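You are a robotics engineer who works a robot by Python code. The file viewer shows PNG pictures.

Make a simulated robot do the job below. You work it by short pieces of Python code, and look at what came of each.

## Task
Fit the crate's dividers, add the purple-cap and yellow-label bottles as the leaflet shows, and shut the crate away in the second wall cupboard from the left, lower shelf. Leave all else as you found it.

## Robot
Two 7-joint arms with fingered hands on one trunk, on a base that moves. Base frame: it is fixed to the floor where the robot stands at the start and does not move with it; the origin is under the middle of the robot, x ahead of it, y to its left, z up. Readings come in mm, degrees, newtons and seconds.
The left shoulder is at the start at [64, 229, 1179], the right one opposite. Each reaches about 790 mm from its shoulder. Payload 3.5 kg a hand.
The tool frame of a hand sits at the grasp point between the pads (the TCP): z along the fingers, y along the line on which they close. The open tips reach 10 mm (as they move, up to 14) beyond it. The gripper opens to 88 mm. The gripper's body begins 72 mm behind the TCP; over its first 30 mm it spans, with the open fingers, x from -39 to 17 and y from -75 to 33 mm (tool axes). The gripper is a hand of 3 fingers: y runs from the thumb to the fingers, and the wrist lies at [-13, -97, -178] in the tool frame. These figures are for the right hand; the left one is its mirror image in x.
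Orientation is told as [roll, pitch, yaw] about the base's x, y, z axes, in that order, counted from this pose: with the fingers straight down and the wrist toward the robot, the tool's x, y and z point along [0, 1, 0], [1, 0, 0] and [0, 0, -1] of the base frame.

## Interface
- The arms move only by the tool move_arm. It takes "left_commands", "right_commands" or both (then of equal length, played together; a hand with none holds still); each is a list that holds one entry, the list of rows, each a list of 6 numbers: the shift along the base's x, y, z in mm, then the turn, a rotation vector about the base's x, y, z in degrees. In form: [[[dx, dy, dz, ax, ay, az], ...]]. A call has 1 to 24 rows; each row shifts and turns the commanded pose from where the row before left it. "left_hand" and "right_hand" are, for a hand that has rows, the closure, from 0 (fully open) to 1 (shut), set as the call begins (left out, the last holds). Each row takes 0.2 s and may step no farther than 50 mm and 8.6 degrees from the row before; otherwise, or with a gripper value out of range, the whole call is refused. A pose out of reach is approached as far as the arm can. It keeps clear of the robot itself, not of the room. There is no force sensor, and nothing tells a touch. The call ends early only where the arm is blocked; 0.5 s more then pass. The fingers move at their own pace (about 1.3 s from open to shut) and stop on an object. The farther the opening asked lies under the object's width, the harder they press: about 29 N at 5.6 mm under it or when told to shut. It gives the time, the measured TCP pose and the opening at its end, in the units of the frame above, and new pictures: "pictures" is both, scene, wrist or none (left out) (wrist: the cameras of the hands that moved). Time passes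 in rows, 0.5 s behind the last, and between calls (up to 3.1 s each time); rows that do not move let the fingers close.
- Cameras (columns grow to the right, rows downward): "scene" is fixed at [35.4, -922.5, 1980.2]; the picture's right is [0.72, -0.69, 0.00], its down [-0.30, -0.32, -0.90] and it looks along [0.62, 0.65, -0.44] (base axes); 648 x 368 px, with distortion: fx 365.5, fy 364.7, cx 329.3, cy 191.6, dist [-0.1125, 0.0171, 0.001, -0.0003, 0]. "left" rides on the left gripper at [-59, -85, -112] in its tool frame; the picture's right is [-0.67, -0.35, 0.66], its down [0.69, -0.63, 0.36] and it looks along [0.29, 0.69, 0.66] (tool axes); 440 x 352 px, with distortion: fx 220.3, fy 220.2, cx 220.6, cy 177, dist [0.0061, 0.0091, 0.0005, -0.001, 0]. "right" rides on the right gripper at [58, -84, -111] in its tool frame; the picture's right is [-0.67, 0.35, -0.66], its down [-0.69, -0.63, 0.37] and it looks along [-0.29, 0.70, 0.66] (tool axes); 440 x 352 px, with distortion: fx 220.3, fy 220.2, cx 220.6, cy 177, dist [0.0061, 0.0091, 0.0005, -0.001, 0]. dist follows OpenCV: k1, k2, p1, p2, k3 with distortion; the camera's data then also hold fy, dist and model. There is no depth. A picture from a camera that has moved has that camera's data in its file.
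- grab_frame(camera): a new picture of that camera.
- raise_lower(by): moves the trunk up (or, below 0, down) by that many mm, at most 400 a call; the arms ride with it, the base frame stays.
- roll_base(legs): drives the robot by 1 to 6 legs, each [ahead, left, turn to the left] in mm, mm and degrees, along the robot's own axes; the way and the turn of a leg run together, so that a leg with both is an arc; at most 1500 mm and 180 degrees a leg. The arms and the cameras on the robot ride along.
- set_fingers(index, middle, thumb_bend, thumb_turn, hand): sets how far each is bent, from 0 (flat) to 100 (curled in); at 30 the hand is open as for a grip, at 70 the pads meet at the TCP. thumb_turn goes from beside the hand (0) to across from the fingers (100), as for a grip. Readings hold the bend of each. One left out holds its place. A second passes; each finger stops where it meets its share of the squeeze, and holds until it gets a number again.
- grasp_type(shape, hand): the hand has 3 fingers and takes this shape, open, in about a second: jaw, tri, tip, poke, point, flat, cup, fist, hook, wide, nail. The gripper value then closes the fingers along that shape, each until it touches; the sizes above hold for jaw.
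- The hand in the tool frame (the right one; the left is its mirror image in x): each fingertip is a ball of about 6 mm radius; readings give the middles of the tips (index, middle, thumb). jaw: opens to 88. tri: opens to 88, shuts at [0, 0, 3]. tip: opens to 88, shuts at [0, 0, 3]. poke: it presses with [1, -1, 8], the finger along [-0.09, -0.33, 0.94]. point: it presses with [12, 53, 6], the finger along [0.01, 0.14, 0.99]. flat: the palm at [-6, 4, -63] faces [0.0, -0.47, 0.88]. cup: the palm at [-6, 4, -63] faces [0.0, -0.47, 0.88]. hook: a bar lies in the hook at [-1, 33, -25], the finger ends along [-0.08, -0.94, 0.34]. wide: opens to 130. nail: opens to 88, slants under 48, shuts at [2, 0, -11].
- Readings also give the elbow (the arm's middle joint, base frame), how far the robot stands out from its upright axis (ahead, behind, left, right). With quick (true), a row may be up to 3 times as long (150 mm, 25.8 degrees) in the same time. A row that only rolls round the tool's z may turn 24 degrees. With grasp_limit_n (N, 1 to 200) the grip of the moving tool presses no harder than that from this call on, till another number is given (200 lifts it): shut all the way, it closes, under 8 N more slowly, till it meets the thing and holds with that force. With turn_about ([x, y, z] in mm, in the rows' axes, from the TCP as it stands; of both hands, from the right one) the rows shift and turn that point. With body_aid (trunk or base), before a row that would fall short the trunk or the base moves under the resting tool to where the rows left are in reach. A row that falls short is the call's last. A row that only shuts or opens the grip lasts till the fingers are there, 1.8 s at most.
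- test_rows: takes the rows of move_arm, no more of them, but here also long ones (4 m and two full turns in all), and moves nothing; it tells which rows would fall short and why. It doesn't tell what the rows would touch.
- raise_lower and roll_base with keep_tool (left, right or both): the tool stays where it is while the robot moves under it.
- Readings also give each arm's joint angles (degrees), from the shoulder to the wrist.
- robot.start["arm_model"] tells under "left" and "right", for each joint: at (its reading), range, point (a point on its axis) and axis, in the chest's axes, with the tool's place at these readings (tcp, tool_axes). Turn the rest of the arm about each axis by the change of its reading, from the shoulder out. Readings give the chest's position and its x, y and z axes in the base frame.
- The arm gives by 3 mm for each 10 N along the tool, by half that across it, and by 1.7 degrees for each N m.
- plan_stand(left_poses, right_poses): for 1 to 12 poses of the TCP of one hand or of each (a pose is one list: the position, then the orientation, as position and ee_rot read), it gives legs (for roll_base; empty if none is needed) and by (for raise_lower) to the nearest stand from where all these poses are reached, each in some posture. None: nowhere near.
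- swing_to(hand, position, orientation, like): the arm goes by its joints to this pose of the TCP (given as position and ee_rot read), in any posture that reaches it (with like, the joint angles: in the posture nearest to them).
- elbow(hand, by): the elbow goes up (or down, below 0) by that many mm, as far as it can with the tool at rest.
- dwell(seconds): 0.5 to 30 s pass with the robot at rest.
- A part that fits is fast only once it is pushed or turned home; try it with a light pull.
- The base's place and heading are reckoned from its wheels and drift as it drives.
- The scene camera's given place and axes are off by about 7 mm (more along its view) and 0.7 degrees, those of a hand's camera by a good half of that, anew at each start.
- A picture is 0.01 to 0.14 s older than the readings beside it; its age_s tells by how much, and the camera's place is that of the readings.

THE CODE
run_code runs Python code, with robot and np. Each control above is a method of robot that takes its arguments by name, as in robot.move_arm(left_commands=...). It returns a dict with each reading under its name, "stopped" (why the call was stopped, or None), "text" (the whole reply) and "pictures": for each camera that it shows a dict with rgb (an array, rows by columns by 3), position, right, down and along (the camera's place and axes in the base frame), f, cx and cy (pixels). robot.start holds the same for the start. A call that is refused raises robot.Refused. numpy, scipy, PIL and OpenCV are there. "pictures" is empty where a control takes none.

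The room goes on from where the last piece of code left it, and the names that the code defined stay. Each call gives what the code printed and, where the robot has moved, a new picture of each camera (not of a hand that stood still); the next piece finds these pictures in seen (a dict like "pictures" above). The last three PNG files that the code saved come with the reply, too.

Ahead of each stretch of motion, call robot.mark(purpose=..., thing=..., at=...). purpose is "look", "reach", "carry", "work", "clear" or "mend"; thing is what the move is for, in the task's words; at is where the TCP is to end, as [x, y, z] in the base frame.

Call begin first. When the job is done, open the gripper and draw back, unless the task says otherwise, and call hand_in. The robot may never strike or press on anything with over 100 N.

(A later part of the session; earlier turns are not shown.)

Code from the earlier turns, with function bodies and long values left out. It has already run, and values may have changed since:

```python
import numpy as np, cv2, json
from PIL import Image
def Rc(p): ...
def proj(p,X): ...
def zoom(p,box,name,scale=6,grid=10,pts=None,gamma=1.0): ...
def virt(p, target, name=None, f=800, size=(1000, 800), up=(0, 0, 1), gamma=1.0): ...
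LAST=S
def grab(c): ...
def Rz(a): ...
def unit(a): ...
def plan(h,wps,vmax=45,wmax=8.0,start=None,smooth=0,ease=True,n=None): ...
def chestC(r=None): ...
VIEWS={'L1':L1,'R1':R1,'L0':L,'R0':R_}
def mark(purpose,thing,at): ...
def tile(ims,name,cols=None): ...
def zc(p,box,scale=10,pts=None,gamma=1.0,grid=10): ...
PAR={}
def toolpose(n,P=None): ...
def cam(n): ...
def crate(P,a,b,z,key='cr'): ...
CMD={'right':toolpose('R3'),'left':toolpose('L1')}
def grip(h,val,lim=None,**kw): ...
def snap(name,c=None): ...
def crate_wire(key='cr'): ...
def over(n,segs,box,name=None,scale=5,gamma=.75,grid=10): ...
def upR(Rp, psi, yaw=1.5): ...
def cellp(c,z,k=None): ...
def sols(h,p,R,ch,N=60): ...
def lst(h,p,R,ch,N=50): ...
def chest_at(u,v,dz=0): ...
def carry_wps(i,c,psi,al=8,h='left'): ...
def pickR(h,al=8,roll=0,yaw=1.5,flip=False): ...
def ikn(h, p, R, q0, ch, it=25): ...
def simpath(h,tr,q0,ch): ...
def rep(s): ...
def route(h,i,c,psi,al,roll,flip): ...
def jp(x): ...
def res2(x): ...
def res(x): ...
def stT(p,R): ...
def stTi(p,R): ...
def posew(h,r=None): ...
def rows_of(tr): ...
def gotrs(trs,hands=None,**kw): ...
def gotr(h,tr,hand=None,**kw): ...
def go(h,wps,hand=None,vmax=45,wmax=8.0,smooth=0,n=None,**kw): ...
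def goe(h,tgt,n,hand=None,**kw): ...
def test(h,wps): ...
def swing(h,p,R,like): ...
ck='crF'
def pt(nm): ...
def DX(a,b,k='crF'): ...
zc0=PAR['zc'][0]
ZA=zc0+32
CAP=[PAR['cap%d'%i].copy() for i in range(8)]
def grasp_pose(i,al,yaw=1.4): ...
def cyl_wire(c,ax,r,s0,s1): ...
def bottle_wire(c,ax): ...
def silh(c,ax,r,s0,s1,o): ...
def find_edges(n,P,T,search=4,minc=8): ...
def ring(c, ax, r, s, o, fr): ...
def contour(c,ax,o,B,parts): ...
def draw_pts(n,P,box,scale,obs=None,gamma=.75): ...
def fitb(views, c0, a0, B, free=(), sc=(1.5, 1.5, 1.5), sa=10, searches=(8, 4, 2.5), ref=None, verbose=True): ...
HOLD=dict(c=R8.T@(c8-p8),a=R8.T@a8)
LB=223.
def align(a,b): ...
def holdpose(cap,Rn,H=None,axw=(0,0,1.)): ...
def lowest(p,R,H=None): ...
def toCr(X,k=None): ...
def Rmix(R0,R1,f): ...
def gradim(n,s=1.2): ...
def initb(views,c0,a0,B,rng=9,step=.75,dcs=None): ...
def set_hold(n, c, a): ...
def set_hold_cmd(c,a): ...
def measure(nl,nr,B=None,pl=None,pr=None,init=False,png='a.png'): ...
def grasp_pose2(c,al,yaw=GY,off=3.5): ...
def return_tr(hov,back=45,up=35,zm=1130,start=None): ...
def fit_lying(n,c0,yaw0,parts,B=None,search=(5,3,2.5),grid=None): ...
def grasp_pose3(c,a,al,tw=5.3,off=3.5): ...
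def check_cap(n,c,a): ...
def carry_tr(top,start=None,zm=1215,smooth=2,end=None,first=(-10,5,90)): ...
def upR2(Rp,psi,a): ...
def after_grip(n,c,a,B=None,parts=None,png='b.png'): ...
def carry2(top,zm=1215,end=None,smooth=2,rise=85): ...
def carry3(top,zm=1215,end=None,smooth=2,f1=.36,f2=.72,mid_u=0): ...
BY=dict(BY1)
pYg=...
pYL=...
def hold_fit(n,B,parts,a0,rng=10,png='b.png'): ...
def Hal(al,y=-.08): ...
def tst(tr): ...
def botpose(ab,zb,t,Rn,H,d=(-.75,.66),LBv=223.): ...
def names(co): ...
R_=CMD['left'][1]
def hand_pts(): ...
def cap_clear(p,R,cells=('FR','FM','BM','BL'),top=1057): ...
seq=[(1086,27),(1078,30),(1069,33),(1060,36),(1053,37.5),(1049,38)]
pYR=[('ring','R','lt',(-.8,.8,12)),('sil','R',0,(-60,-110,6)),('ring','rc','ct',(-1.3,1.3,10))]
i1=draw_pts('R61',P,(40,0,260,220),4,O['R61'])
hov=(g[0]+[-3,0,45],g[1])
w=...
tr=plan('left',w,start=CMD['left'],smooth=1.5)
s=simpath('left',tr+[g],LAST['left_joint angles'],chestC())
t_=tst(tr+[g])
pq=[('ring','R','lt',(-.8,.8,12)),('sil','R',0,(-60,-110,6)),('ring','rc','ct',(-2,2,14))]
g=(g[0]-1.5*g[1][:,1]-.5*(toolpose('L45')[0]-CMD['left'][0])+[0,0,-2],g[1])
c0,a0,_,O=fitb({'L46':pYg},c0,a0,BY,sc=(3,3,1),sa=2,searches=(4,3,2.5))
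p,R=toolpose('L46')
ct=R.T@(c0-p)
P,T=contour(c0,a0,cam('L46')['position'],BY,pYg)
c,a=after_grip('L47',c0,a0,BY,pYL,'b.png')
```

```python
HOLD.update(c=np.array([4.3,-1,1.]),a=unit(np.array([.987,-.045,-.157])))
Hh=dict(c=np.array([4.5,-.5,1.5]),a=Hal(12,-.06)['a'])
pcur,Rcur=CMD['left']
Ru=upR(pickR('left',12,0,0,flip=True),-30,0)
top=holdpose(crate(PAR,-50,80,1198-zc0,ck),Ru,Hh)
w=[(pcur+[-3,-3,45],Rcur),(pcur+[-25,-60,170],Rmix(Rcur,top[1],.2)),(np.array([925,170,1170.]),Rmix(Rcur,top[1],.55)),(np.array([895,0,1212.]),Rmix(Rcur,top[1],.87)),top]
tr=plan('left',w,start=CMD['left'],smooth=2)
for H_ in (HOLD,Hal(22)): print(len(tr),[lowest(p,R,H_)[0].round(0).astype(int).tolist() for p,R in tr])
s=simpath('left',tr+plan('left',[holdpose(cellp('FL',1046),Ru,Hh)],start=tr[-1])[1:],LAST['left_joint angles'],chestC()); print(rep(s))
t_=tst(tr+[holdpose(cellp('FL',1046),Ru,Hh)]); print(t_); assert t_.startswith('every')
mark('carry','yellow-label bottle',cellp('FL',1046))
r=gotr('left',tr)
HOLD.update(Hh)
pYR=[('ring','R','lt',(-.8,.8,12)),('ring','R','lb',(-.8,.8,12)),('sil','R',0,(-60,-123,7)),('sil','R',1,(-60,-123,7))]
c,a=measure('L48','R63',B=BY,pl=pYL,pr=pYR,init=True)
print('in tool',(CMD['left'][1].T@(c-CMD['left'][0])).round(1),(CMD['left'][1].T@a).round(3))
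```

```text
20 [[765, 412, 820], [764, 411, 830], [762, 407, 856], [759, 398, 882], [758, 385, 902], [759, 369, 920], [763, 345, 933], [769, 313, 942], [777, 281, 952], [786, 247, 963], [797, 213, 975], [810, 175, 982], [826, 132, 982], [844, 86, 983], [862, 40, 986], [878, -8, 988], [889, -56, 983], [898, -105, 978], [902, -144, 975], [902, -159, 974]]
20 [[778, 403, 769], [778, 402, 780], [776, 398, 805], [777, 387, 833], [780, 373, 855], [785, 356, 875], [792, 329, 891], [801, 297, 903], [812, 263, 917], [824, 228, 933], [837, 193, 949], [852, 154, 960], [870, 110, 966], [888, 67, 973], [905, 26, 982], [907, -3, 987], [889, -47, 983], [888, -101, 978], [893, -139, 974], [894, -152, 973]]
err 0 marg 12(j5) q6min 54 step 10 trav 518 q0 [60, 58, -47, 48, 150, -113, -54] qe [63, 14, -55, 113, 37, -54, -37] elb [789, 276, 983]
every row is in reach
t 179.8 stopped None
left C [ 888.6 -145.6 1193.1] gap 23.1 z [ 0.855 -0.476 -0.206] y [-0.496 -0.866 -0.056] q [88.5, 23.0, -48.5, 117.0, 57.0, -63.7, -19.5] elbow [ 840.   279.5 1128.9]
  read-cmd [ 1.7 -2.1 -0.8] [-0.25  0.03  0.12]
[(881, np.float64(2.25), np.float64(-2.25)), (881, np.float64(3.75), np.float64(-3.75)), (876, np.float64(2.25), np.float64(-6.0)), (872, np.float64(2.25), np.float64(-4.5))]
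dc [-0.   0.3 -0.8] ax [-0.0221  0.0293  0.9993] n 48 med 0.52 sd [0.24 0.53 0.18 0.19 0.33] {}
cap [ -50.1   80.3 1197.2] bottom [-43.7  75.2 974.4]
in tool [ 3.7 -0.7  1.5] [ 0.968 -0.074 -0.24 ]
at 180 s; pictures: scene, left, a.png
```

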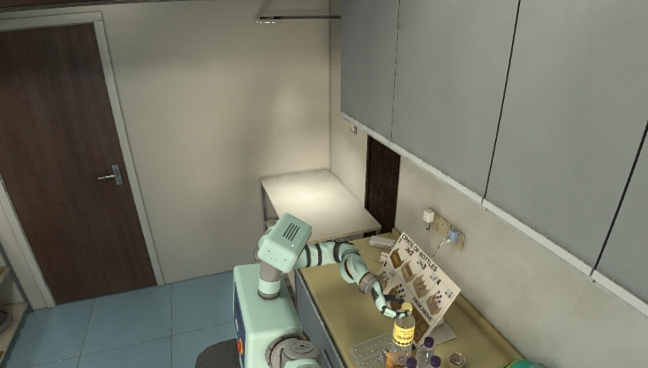

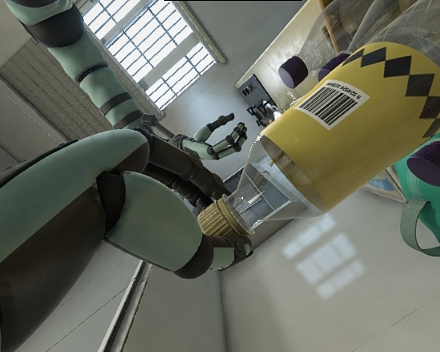

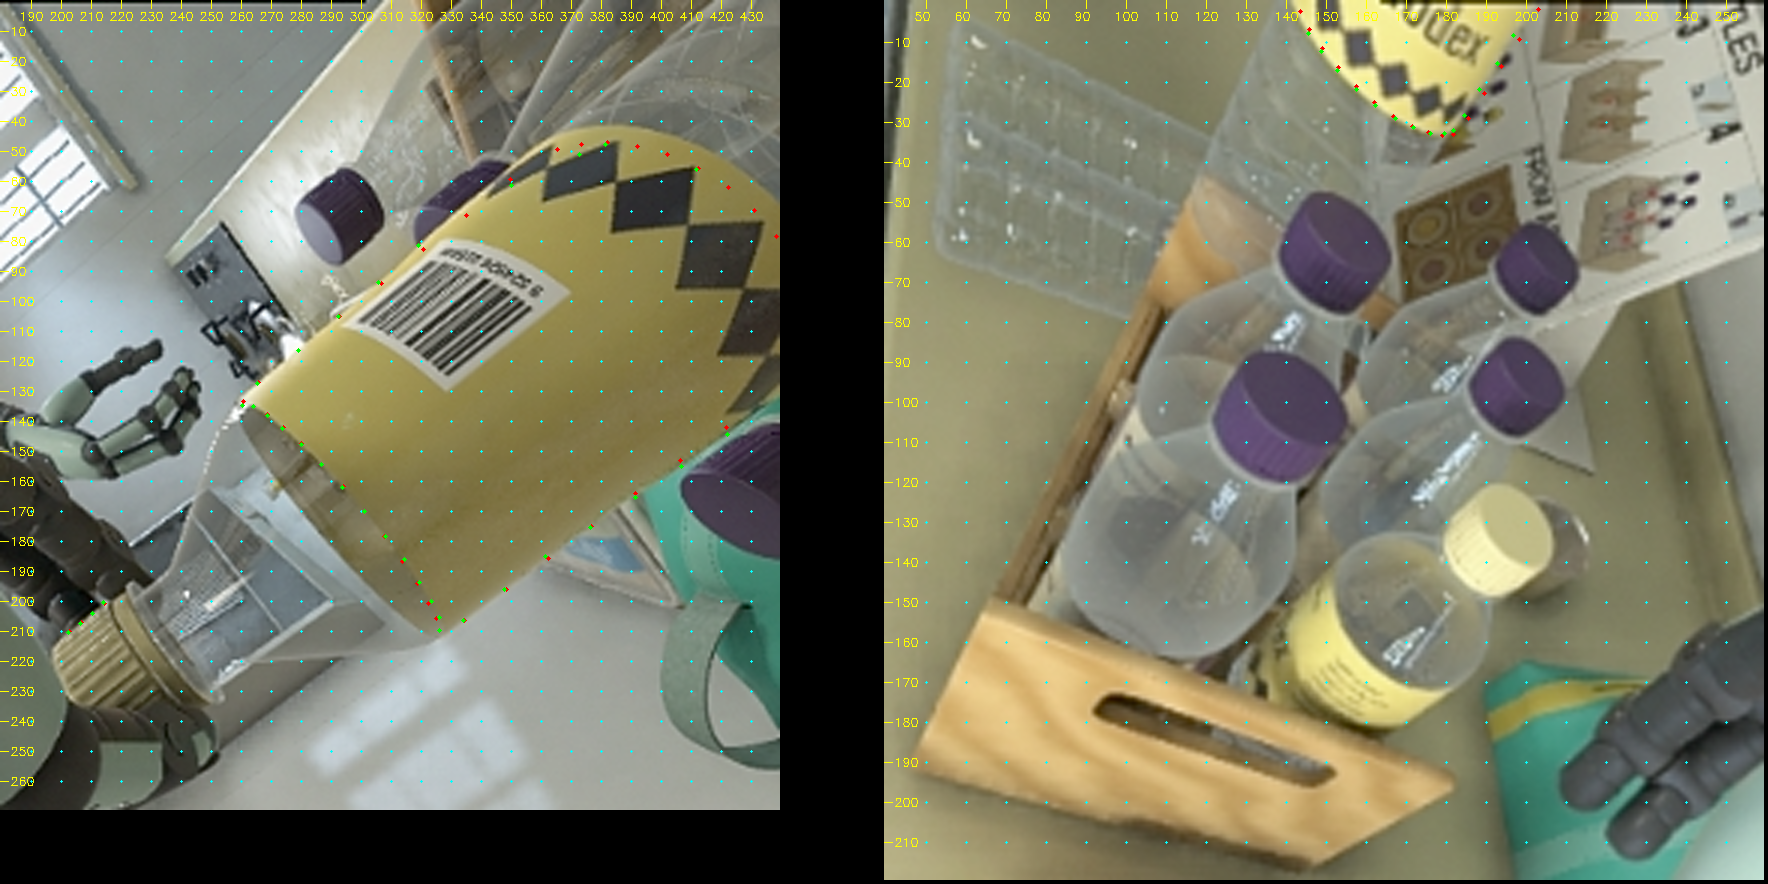

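```python
def multi_fit(vs,c,a,B,R):
    best=[]
    for dy in (-.03,0,.03):
        for dz in (-.03,0,.03):
            a_=unit(a+R@np.array([0,dy,dz])); c_,a_,_,O=fitb(vs,c,a_,B,sc=(2,2,2),searches=(4,3,2.5),verbose=False); sc=0
            for n,parts in vs.items():
                P,T=contour(c_,a_,cam(n)['position'],B,parts); uv=proj(cam(n),P); sc+=sum(np.exp(-.5*((uv[j]-q)@nm/.7)**2) for j,q,nm in O[n])
            best.append((sc,c_,a_,O))
    best.sort(key=lambda b:-b[0])
    for b in best[:4]: print(round(b[0],1),'cap',toCr(b[1]).round(1),'bottom',toCr(b[1]-LB*b[2]).round(1))
    return best[0][1:]
def show_fit(vs,c,a,B,O,png='a.png'):
    ims=[]
    for n,parts in vs.items():
        P,T=contour(c,a,cam(n)['position'],B,parts+([('ring','R','bb',(-1.2,1.2,16))] if n[0]=='R' else [])); ims.append(draw_pts(n,P,(180,0,440,270) if n[0]=='L' else (40,0,260,220),3 if n[0]=='L' else 4,O[n]))
    tile(ims,png)
vs={'L48':pYL,'R63':pYR}
c,a,O=multi_fit(vs,c,a,BY,CMD['left'][1]); show_fit(vs,c,a,BY,O)
print('in tool',(CMD['left'][1].T@(c-CMD['left'][0])).round(1),(CMD['left'][1].T@a).round(3))
```

```text
40.9 cap [ -49.1   79.3 1196.2] bottom [-49.6  79.3 973.2]
39.8 cap [ -49.    79.1 1196.1] bottom [-49.4  80.2 973.1]
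39.7 cap [ -49.    79.1 1196.1] bottom [-49.4  80.2 973.1]
36.2 cap [ -49.1   79.4 1196.3] bottom [-48.5  78.7 973.3]
in tool [ 3.  -0.   2.9] [ 0.977 -0.061 -0.205]
at 180 s; pictures: a.png
```

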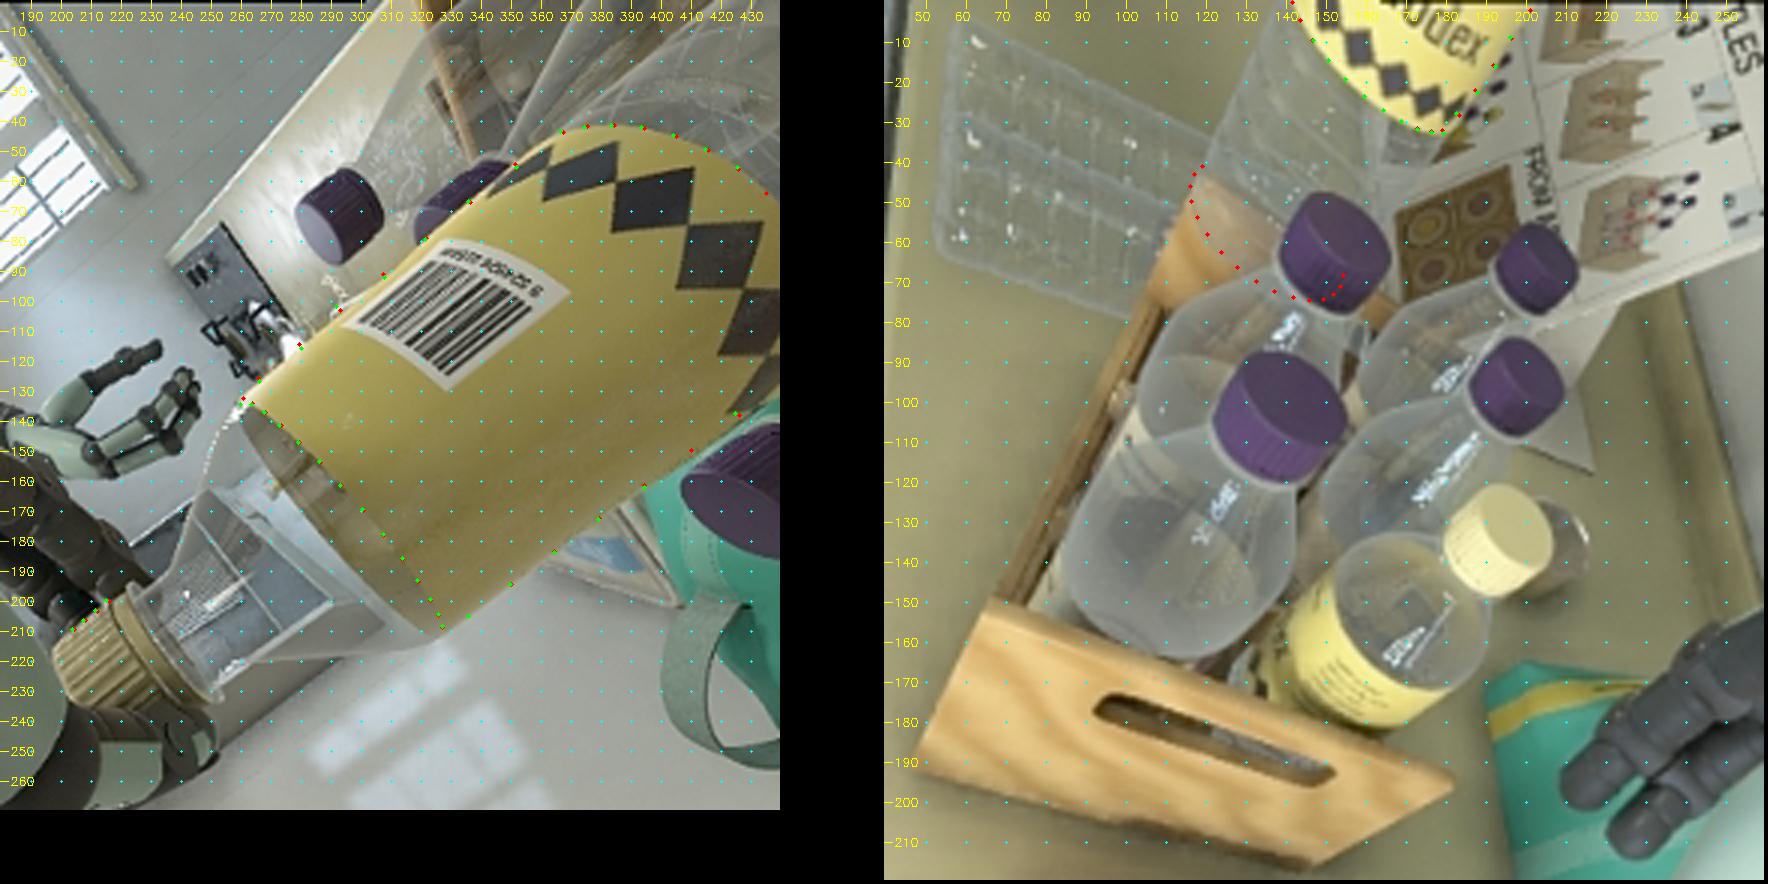

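```python
set_hold_cmd(c,a); R_=CMD['left'][1]
r=go('left',[holdpose(cellp('FL',1183)+[-1,0,0],R_),holdpose(cellp('FL',1135),R_)],vmax=20,wmax=4,smooth=.5)
snap('L49'); snap('R64'); p,R=CMD['left']
vs={'L49':pYL,'R64':[('ring','R','lt',(-.8,.8,12)),('ring','R','lb',(-.8,-.2,5)),('sil','R',0,(-60,-110,6)),('sil','R',1,(-60,-123,7))]}
c,a,O=multi_fit(vs,p+R@HOLD['c'],R@HOLD['a'],BY,R); show_fit(vs,c,a,BY,O)
print('in tool',(R.T@(c-p)).round(1),(R.T@a).round(3))
```

```text
HOLD [ 3.  -0.   2.9] [ 0.977 -0.061 -0.205]
t 181.1 stopped None
left C [ 897.6 -154.2 1133.6] gap 23.2 z [ 0.855 -0.477 -0.206] y [-0.496 -0.866 -0.054] q [80.6, 20.5, -53.4, 115.8, 47.0, -58.5, -22.6] elbow [ 832.1  278.7 1081.4]
  read-cmd [ 0.7 -1.5  0.9] [-0.3   0.21  0.12]
44.0 cap [ -37.8   72.6 1136.8] bottom [-38.9  73.8 913.8]
43.6 cap [ -37.9   72.5 1136.8] bottom [-38.7  73.9 913.8]
43.4 cap [ -38.2   72.5 1137.4] bottom [-33.9  70.8 914.4]
43.2 cap [ -37.8   72.6 1136.8] bottom [-38.8  73.8 913.8]
in tool [4.7 0.5 1.9] [ 0.978 -0.056 -0.199]
at 181 s; pictures: scene, left, a.png
```

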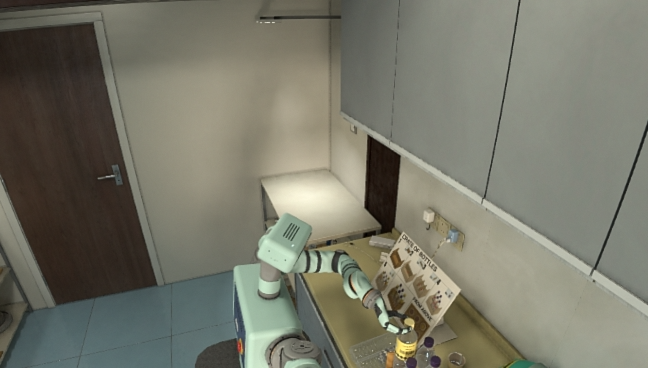

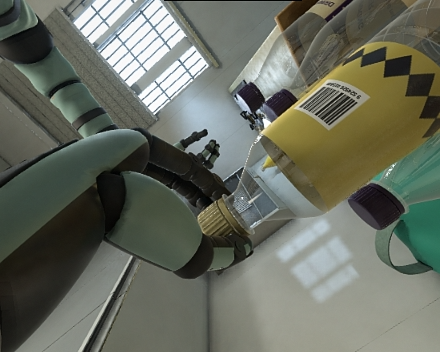

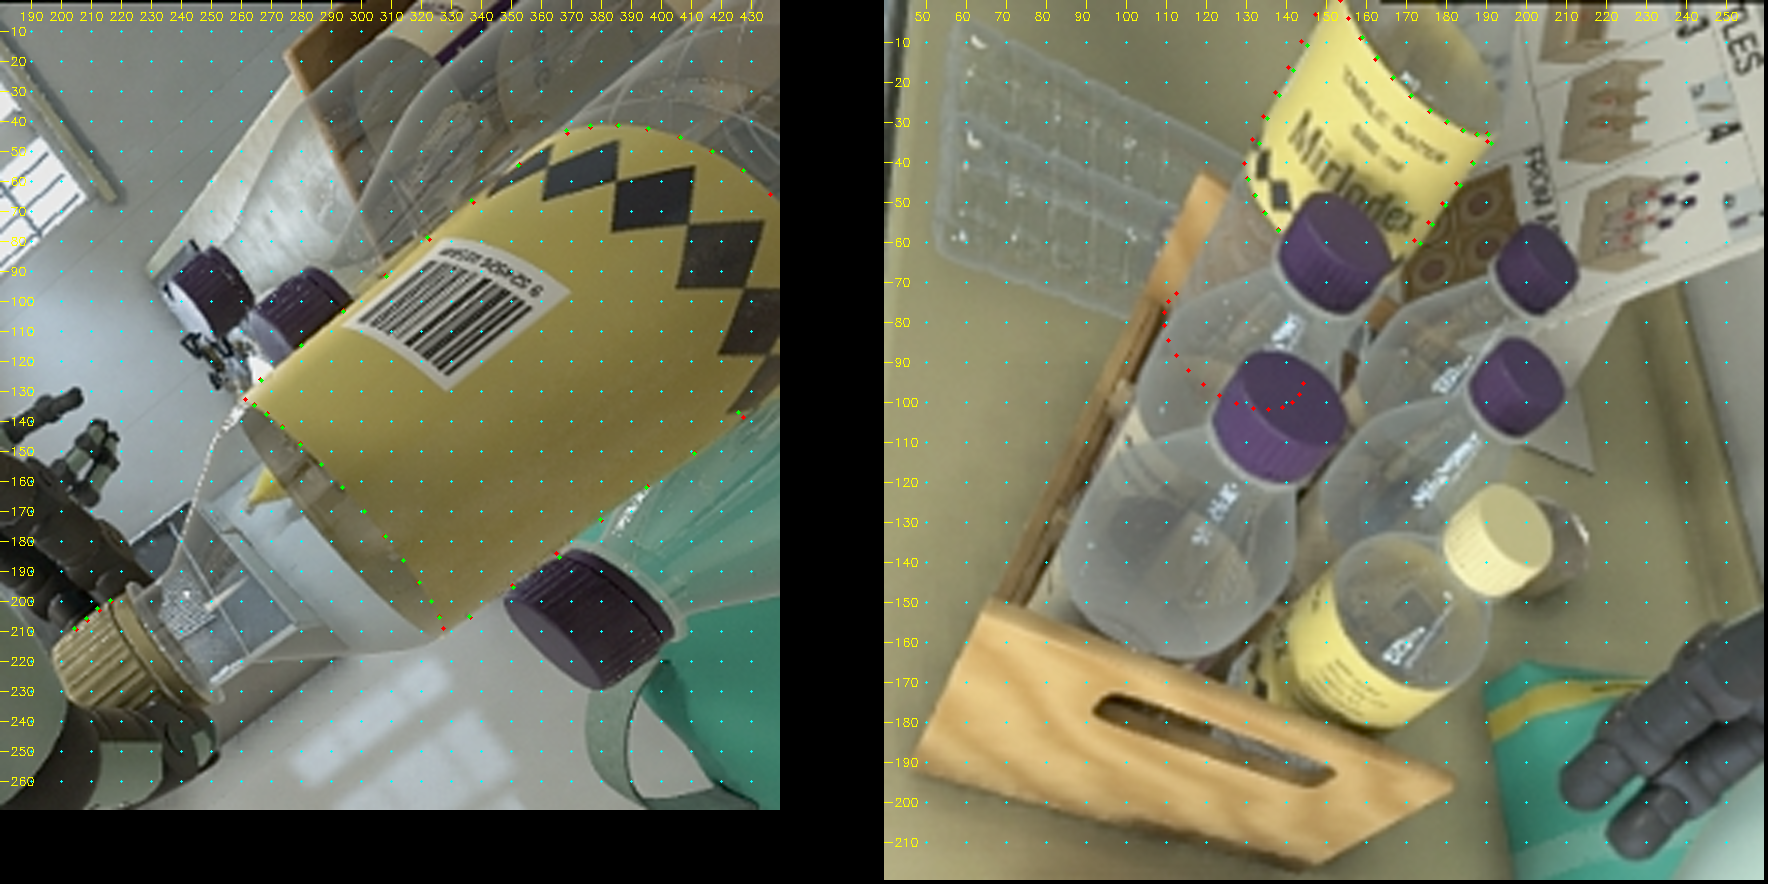

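```python
set_hold_cmd(c,a); R_=CMD['left'][1]
zs=[1132,1124,1113,1099,1082,1064,1051,1046]
r=gotr('left',[CMD['left']]+[holdpose(cellp('FL',z),R_) for z in zs])
snap('L50'); snap('R65'); p,R=CMD['left']
vs={'L50':[('ring','R','lt',(-.8,.8,14)),('sil','R',0,(-60,-85,4)),('sil','R',1,(-60,-85,4)),('sil','rc',0,(-6,4,4))]}
c,a,_,O=fitb(vs,p+R@HOLD['c'],R@HOLD['a'],BY,sc=(1,1,2),sa=1,searches=(3,2.5)); print(toCr(c).round(1),'in tool',(R.T@(c-p)).round(1),(R.T@a).round(3))
tile([zc(VIEWS[n],(160,80,400,280),3,None,.7,10) for n in ('L49','L50')],'a.png')
zoom(VIEWS['R65'],(20,0,260,240),'b.png',4,0,gamma=.8)
```

```text
HOLD [4.7 0.5 1.9] [ 0.978 -0.056 -0.199]
t 183.2 stopped None
left C [ 898.9 -154.2 1041.8] gap 22.8 z [ 0.856 -0.477 -0.199] y [-0.496 -0.866 -0.059] q [68.0, 18.8, -60.3, 114.3, 31.8, -50.0, -27.0] elbow [ 808.1  289.7 1016.3]
  read-cmd [ 1.1 -1.7 -0.1] [ 0.13 -0.1   0.09]
dc [ 0.7 -0.3  1.6] ax [0.0053 0.0051 1.    ] n 26 med 0.23 sd [0.33 0.7  0.28 0.29 0.47] {}
[ -36.2   72.9 1047.6] in tool [6.4 0.3 2.3] [ 0.978 -0.063 -0.197]
at 183 s; pictures: scene, left, a.png, b.png
```

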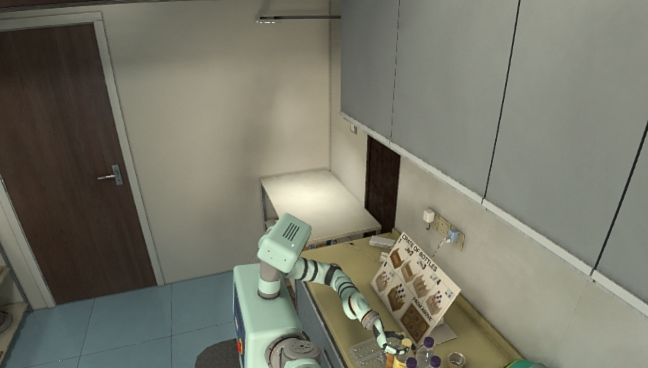

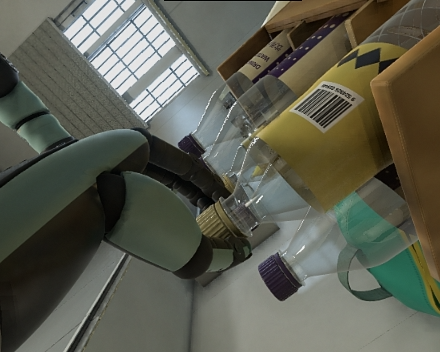

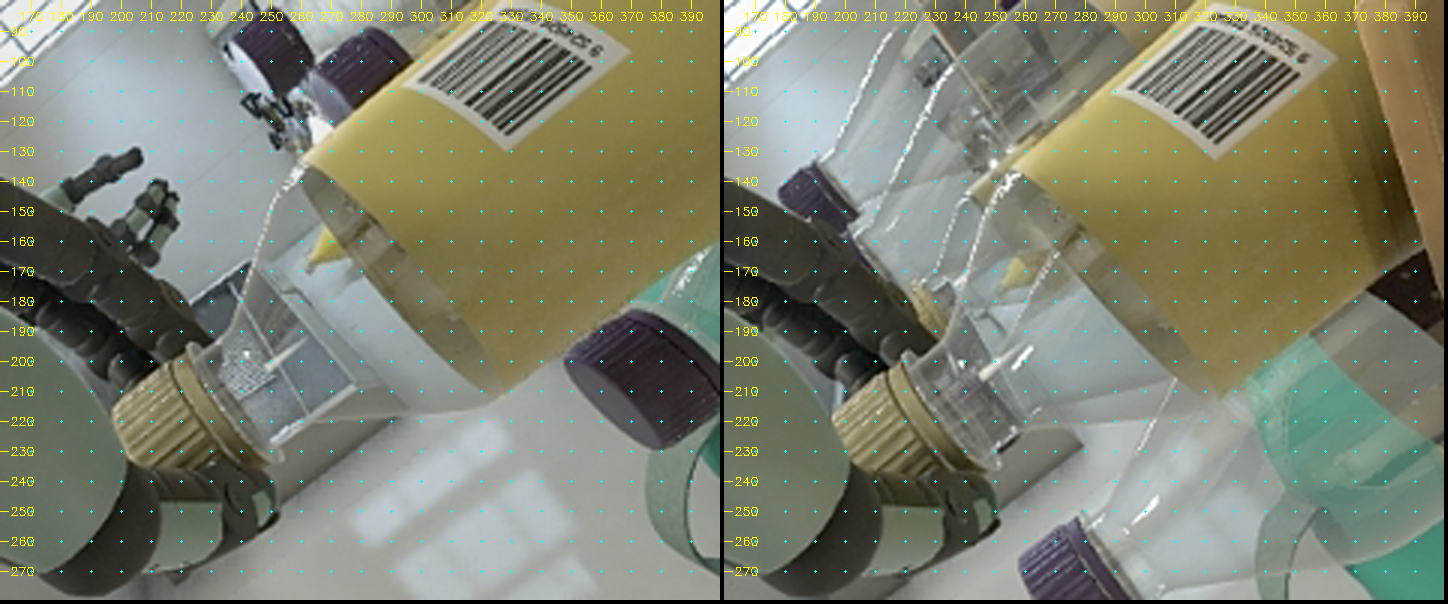

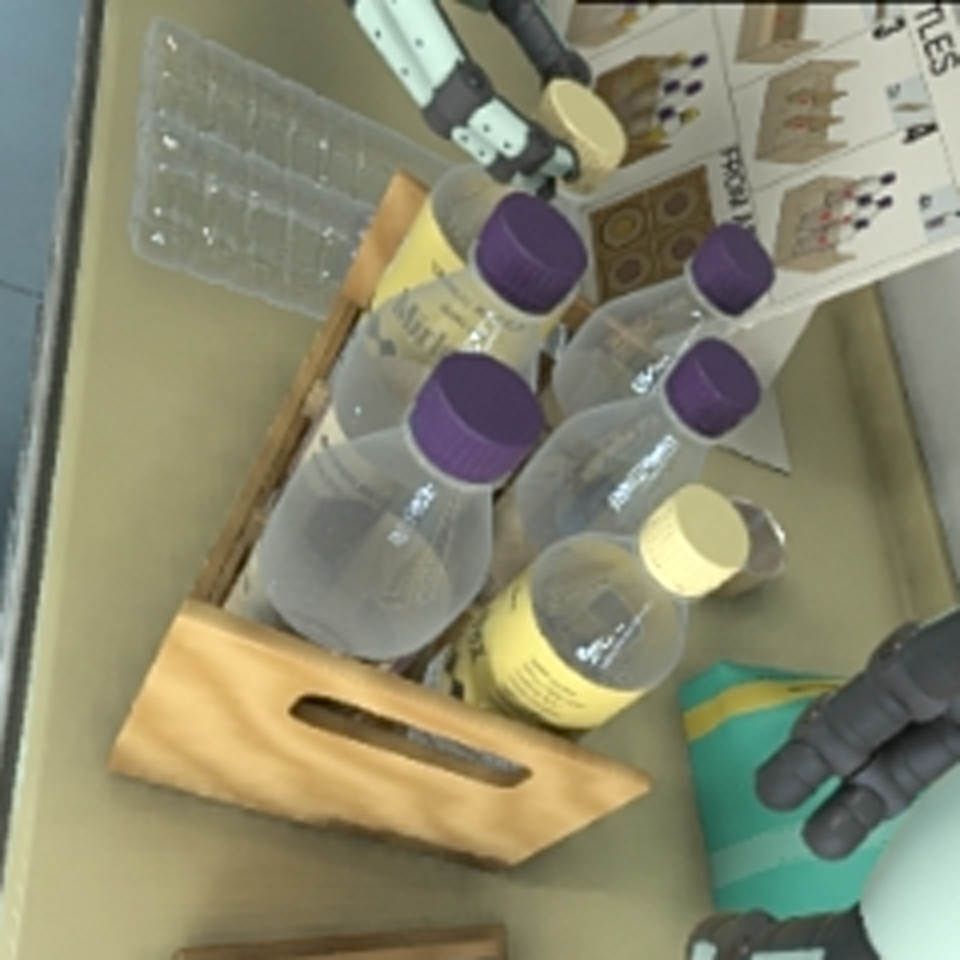

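```python
mark('clear','yellow-label bottle',CMD['left'][0])
r=grip('left',0.48,lim=200)
snap('L51'); snap('R66')
SC=grab('scene')
zoom(SC,(320,0,648,368),'a.png',4,20,gamma=.8)
print(list(VIEWS.keys()))
print(robot.start['text'][:3000])
```

```text
t 184.5 stopped None
left C [ 899.2 -154.3 1041.6] gap 43.9 z [ 0.856 -0.477 -0.199] y [-0.496 -0.866 -0.059] q [68.1, 18.8, -60.3, 114.3, 31.8, -50.0, -27.0] elbow [ 808.1  289.7 1016.3]
[[-5.1, 28.0, 2.8], [8.0, 29.0, 2.6], [0.6, -28.1, 2.5]] [50.0, 49.0, 51.0, 100.0]
['L1', 'R1', 'L0', 'R0', 'R2', 'R3', 'C', 'R4', 'R5', 'R6', 'R7', 'R8', 'R9', 'R10', 'L2', 'R11', 'R12', 'R13', 'R14', 'R15', 'R16', 'R17', 'R18', 'R19', 'R20', 'R21', 'R22', 'R23', 'R24', 'R25', 'R26', 'R27', 'R28', 'R29', 'R30', 'R31', 'R32', 'R33', 'R34', 'R35', 'R36', 'L3', 'L4', 'R37', 'L5', 'L6', 'L7', 'L8', 'L9', 'R38', 'L10', 'R39', 'L11', 'R40', 'L12', 'R41', 'L13', 'R42', 'L14', 'L15', 'L16', 'L17', 'L18', 'R43', 'L19', 'R44', 'L20', 'R45', 'L21', 'R46', 'L22', 'R47', 'L23', 'L24', 'L25', 'L26', 'R48', 'L27', 'R49', 'L28', 'R50', 'L29', 'R51', 'L30', 'R52', 'L31', 'L32', 'L33', 'R53', 'L34', 'R54', 'L35', 'R55', 'L36', 'R56', 'L37', 'L38', 'L39', 'L40', 'R57', 'L41', 'R58', 'L42', 'R59', 'L43', 'R60', 'L44', 'R61', 'L45', 'R62', 'L46', 'L47', 'L48', 'R63', 'L49', 'R64', 'L50', 'R65', 'L51', 'R66']
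t: 0.0
left_position: [405.0, -30.2, 1373.5]
left_ee_rot: [0.0, -0.1, 0.0]
left_finger_gap: 87.5
left_shape: jaw
left_bend: [30.0, 30.0, 30.0, 97.0]
left_fingertips: [[-5.0, 48.6, 1.7], [9.1, 50.1, 3.5], [-0.4, -49.9, 0.5]]
left_joint angles: [157.6, 39.6, -89.3, 72.7, -104.7, 115.7, -152.5]
left_elbow: [215.3, 232.7, 1441.0]
right_position: [399.5, -403.4, 1392.6]
right_ee_rot: [0.1, 0.0, -0.1]
right_finger_gap: 87.6
right_shape: jaw
right_bend: [30.0, 30.0, 30.0, 97.0]
right_fingertips: [[4.8, 49.6, 2.0], [-9.0, 50.4, 2.8], [-0.2, -50.1, 1.4]]
right_joint angles: [129.5, 89.9, -56.6, 77.1, 158.4, -152.4, 83.6]
right_elbow: [170.5, -474.9, 1324.9]
trunk travel left (down, up): [-225.0, 230.0]
robot x, y, heading: [1.5, 1.1, 0.1]
stands out: [469.0, 256.0, 299.0, 539.0]
chest position: [15.3, -1.3, 1148.0]
chest axes: [[0.9899, 0.0002, -0.1421], [0.0, 1.0, 0.0015], [0.1421, -0.0015, 0.9899]]
at 185 s; pictures: scene, left, a.png
```

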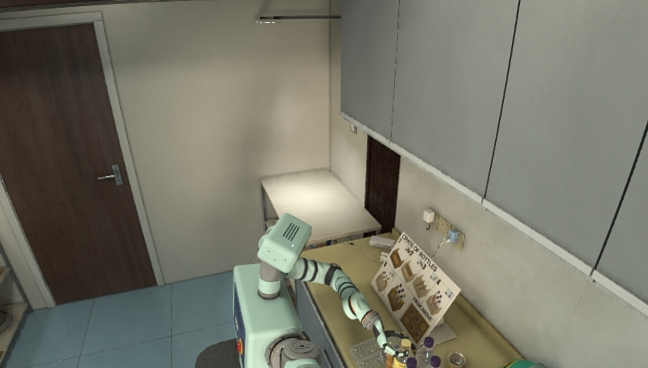

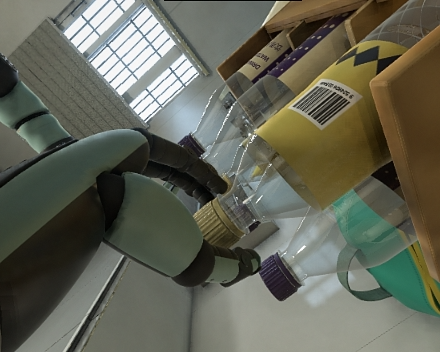

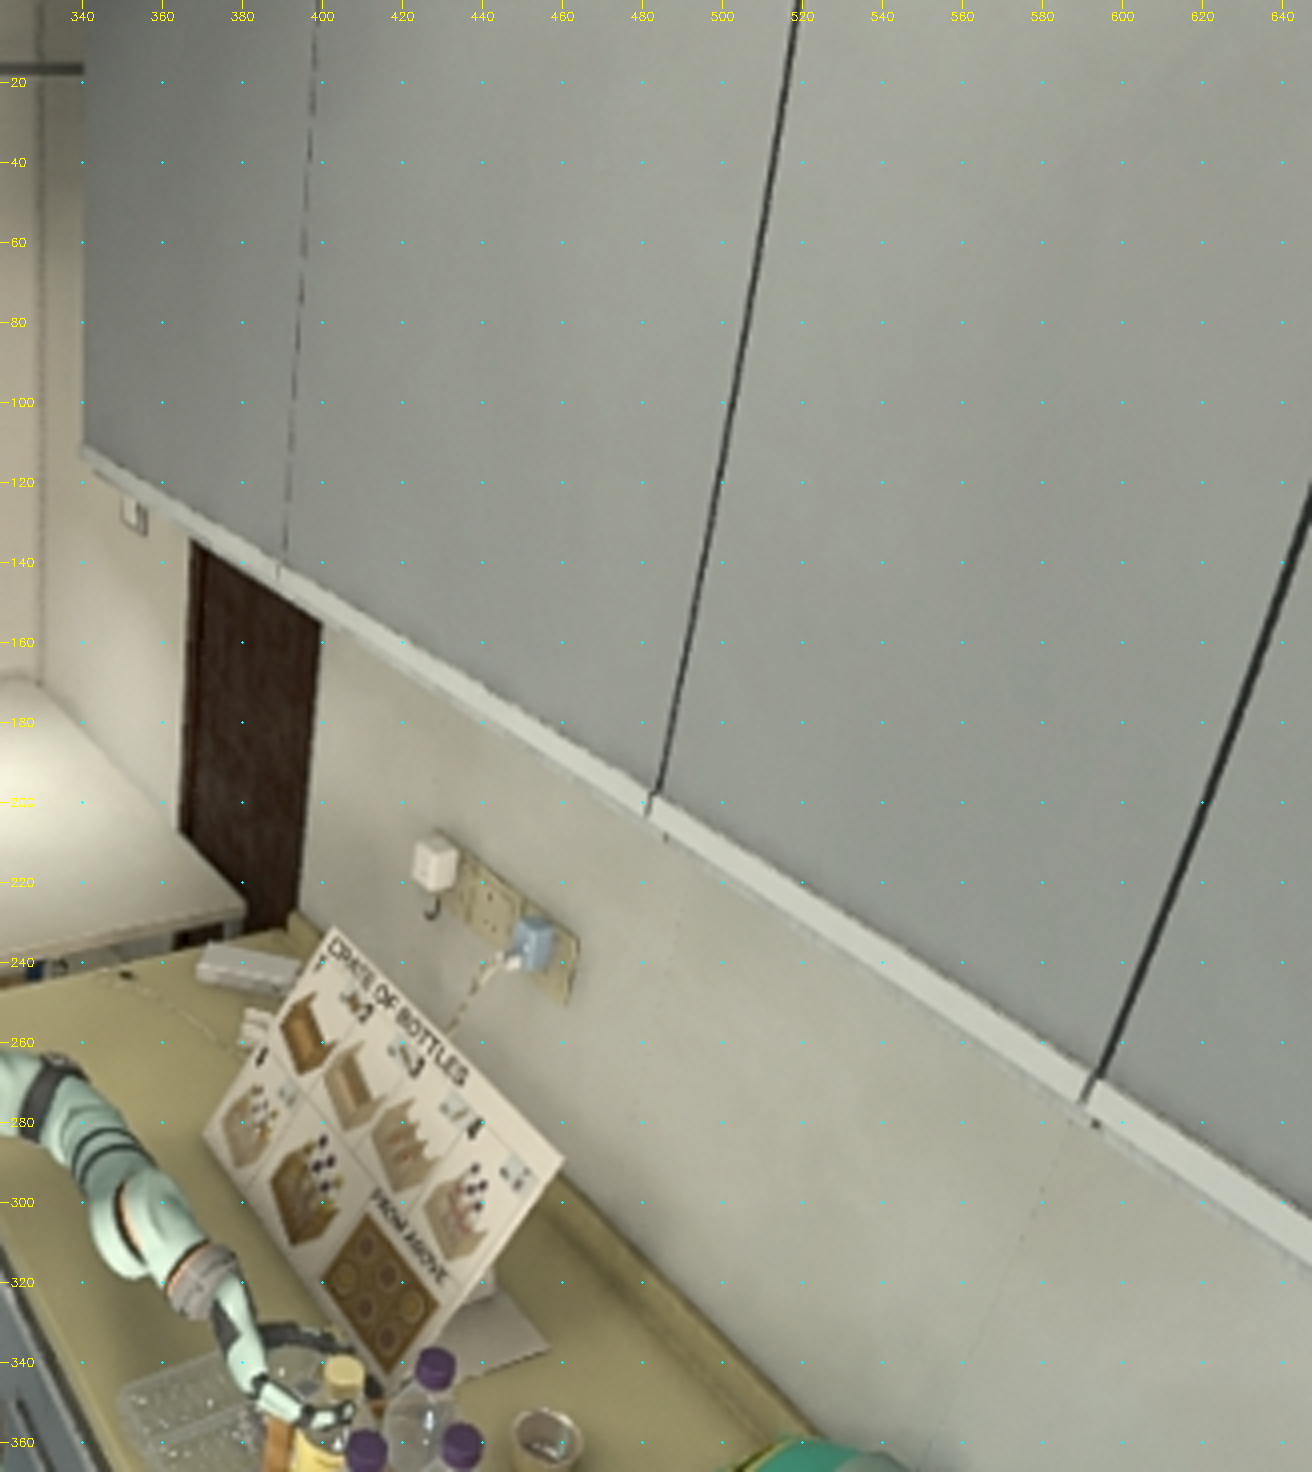

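```python
ims=[]
for n in ('L0','R0','L40','L26','L44','L48'):
    cm=cam(n); print(n,cm['position'].round(0),cm['along'].round(2))
    q=virt(cm,cm['position']+np.array([cm['along'][0],cm['along'][1],0.25])*100,None,f=260,size=(640,520),gamma=.7); ims.append(q['rgb'])
tile(ims,'a.png',3)
```

```text
L0 [ 327.   48. 1480.] [ 0.51  0.55 -0.66]
R0 [ 417. -191. 1510.] [ 0.76  0.03 -0.65]
L40 [ 828. -130. 1271.] [ 0.28 -0.96  0.08]
L26 [ 906.  -45. 1173.] [ 0.27 -0.96  0.06]
L44 [ 865. -186. 1070.] [ 0.27 -0.94 -0.22]
L48 [ 828.  -17. 1163.] [ 0.26 -0.96  0.1 ]
at 185 s; pictures: a.png
```

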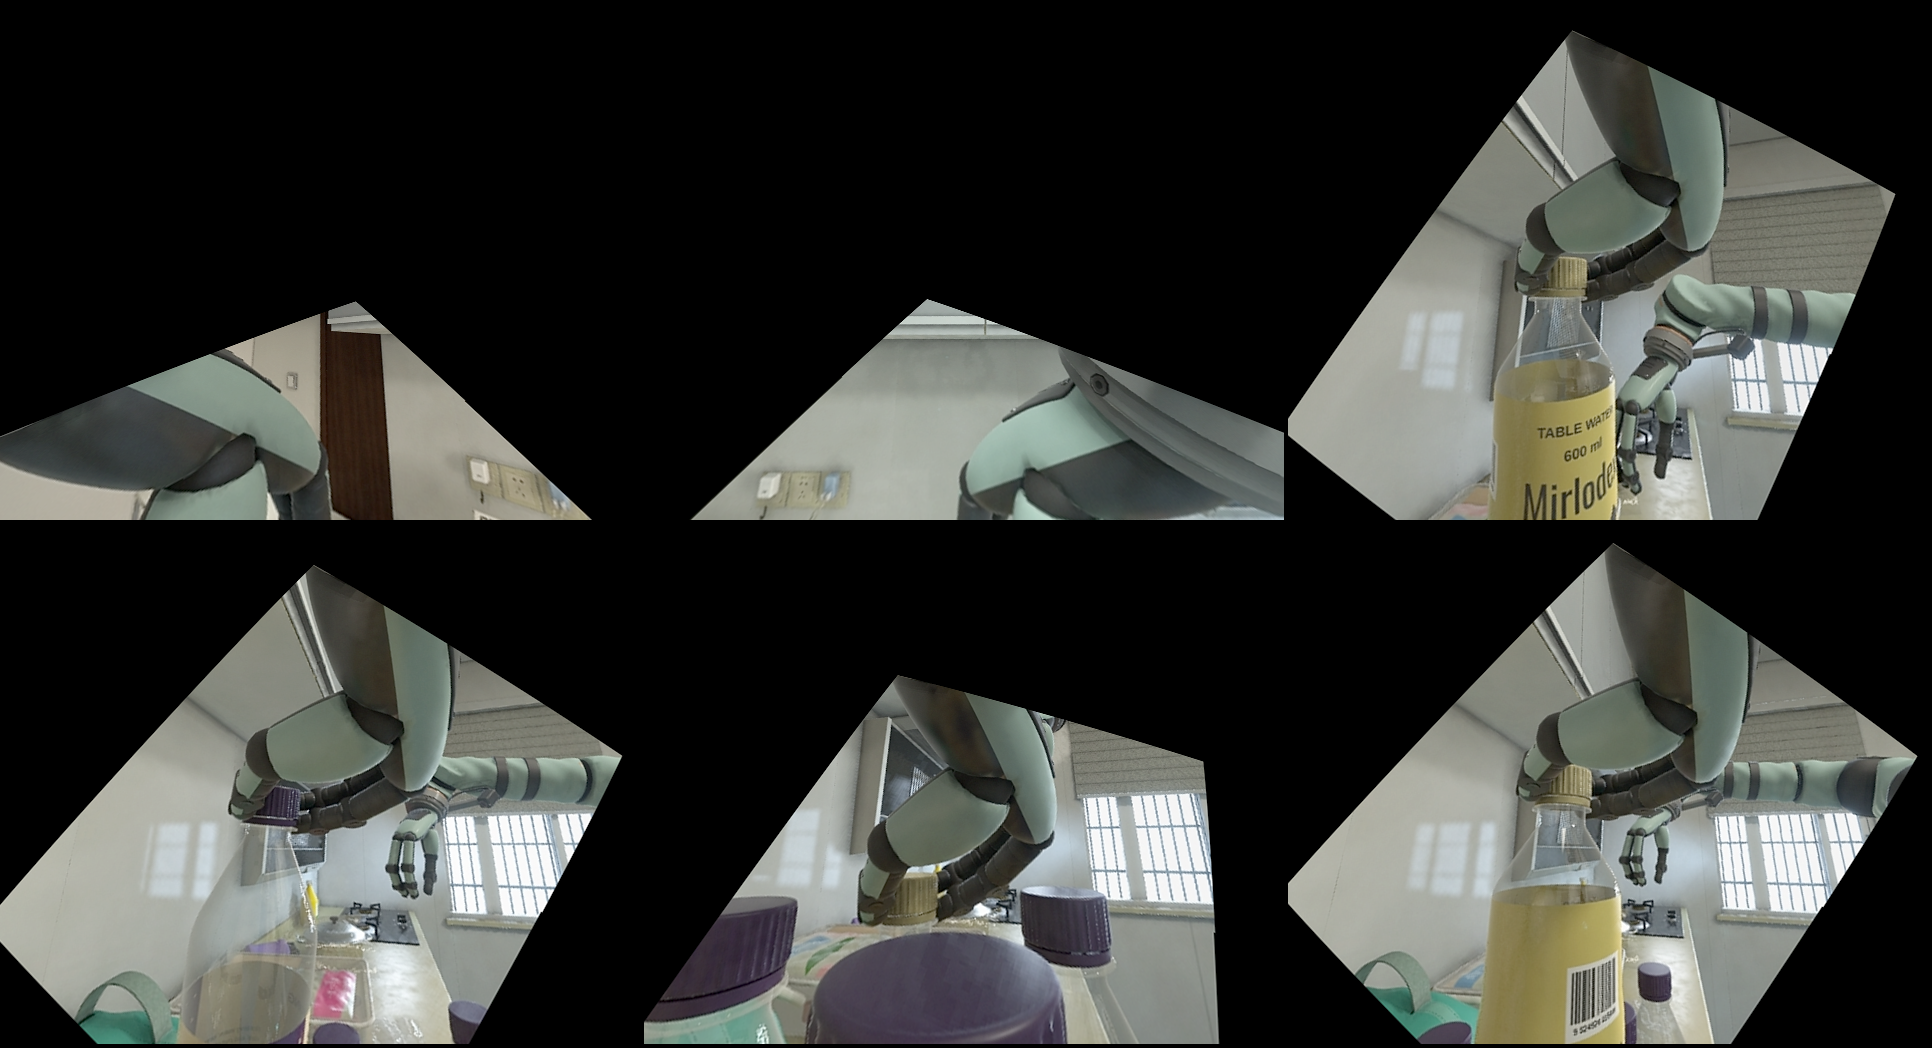

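```python
def wall(cm,u,vr,zr,res=1.,gamma=.7,grid=(100,20),vs=1.):
    V,Z=np.meshgrid(np.arange(vr[1],vr[0],-res*vs),np.arange(zr[1],zr[0],-res)); P=np.stack([np.full(V.shape,float(u)),V,Z],-1).reshape(-1,3)
    uv=proj(cm,P).reshape(V.shape+(2,)).astype(np.float32); Xc=(P-cm['position'])@Rc(cm).T
    bad=((np.hypot(Xc[:,0],Xc[:,1])>1.6*Xc[:,2])).reshape(V.shape)
    im=cv2.remap(cm['rgb'],uv[...,0],uv[...,1],cv2.INTER_CUBIC); im[bad]=0; im=(255*(im/255.)**gamma).astype(np.uint8)
    for z in np.arange(np.ceil(zr[0]/grid[1])*grid[1],zr[1],grid[1]):
        y=int((zr[1]-z)/res); cv2.line(im,(0,y),(8,y),(255,255,0),1); cv2.putText(im,str(int(z)),(10,y+4),0,.35,(255,255,0),1)
    for v in np.arange(np.ceil(vr[0]/grid[0])*grid[0],vr[1],grid[0]):
        x=int((vr[1]-v)/res/vs); cv2.line(im,(x,0),(x,8),(255,255,0),1); cv2.putText(im,str(int(v)),(x-12,20),0,.35,(255,255,0),1)
    return im
ims=[]
for n in ('C','R0','L0','L9','L18','L26','L40','L48','L33','L27'):
    cm=cam(n); im=wall(cm,1030,(-1300,800),(1440,1640),res=.7,vs=3.5,grid=(200,20)); cv2.putText(im,n+str(cm['position'].round(0)),(60,im.shape[0]-8),0,.5,(0,255,255),1); ims.append(im)
tile(ims,'a.png',2)
```

```text
at 185 s; pictures: a.png
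```

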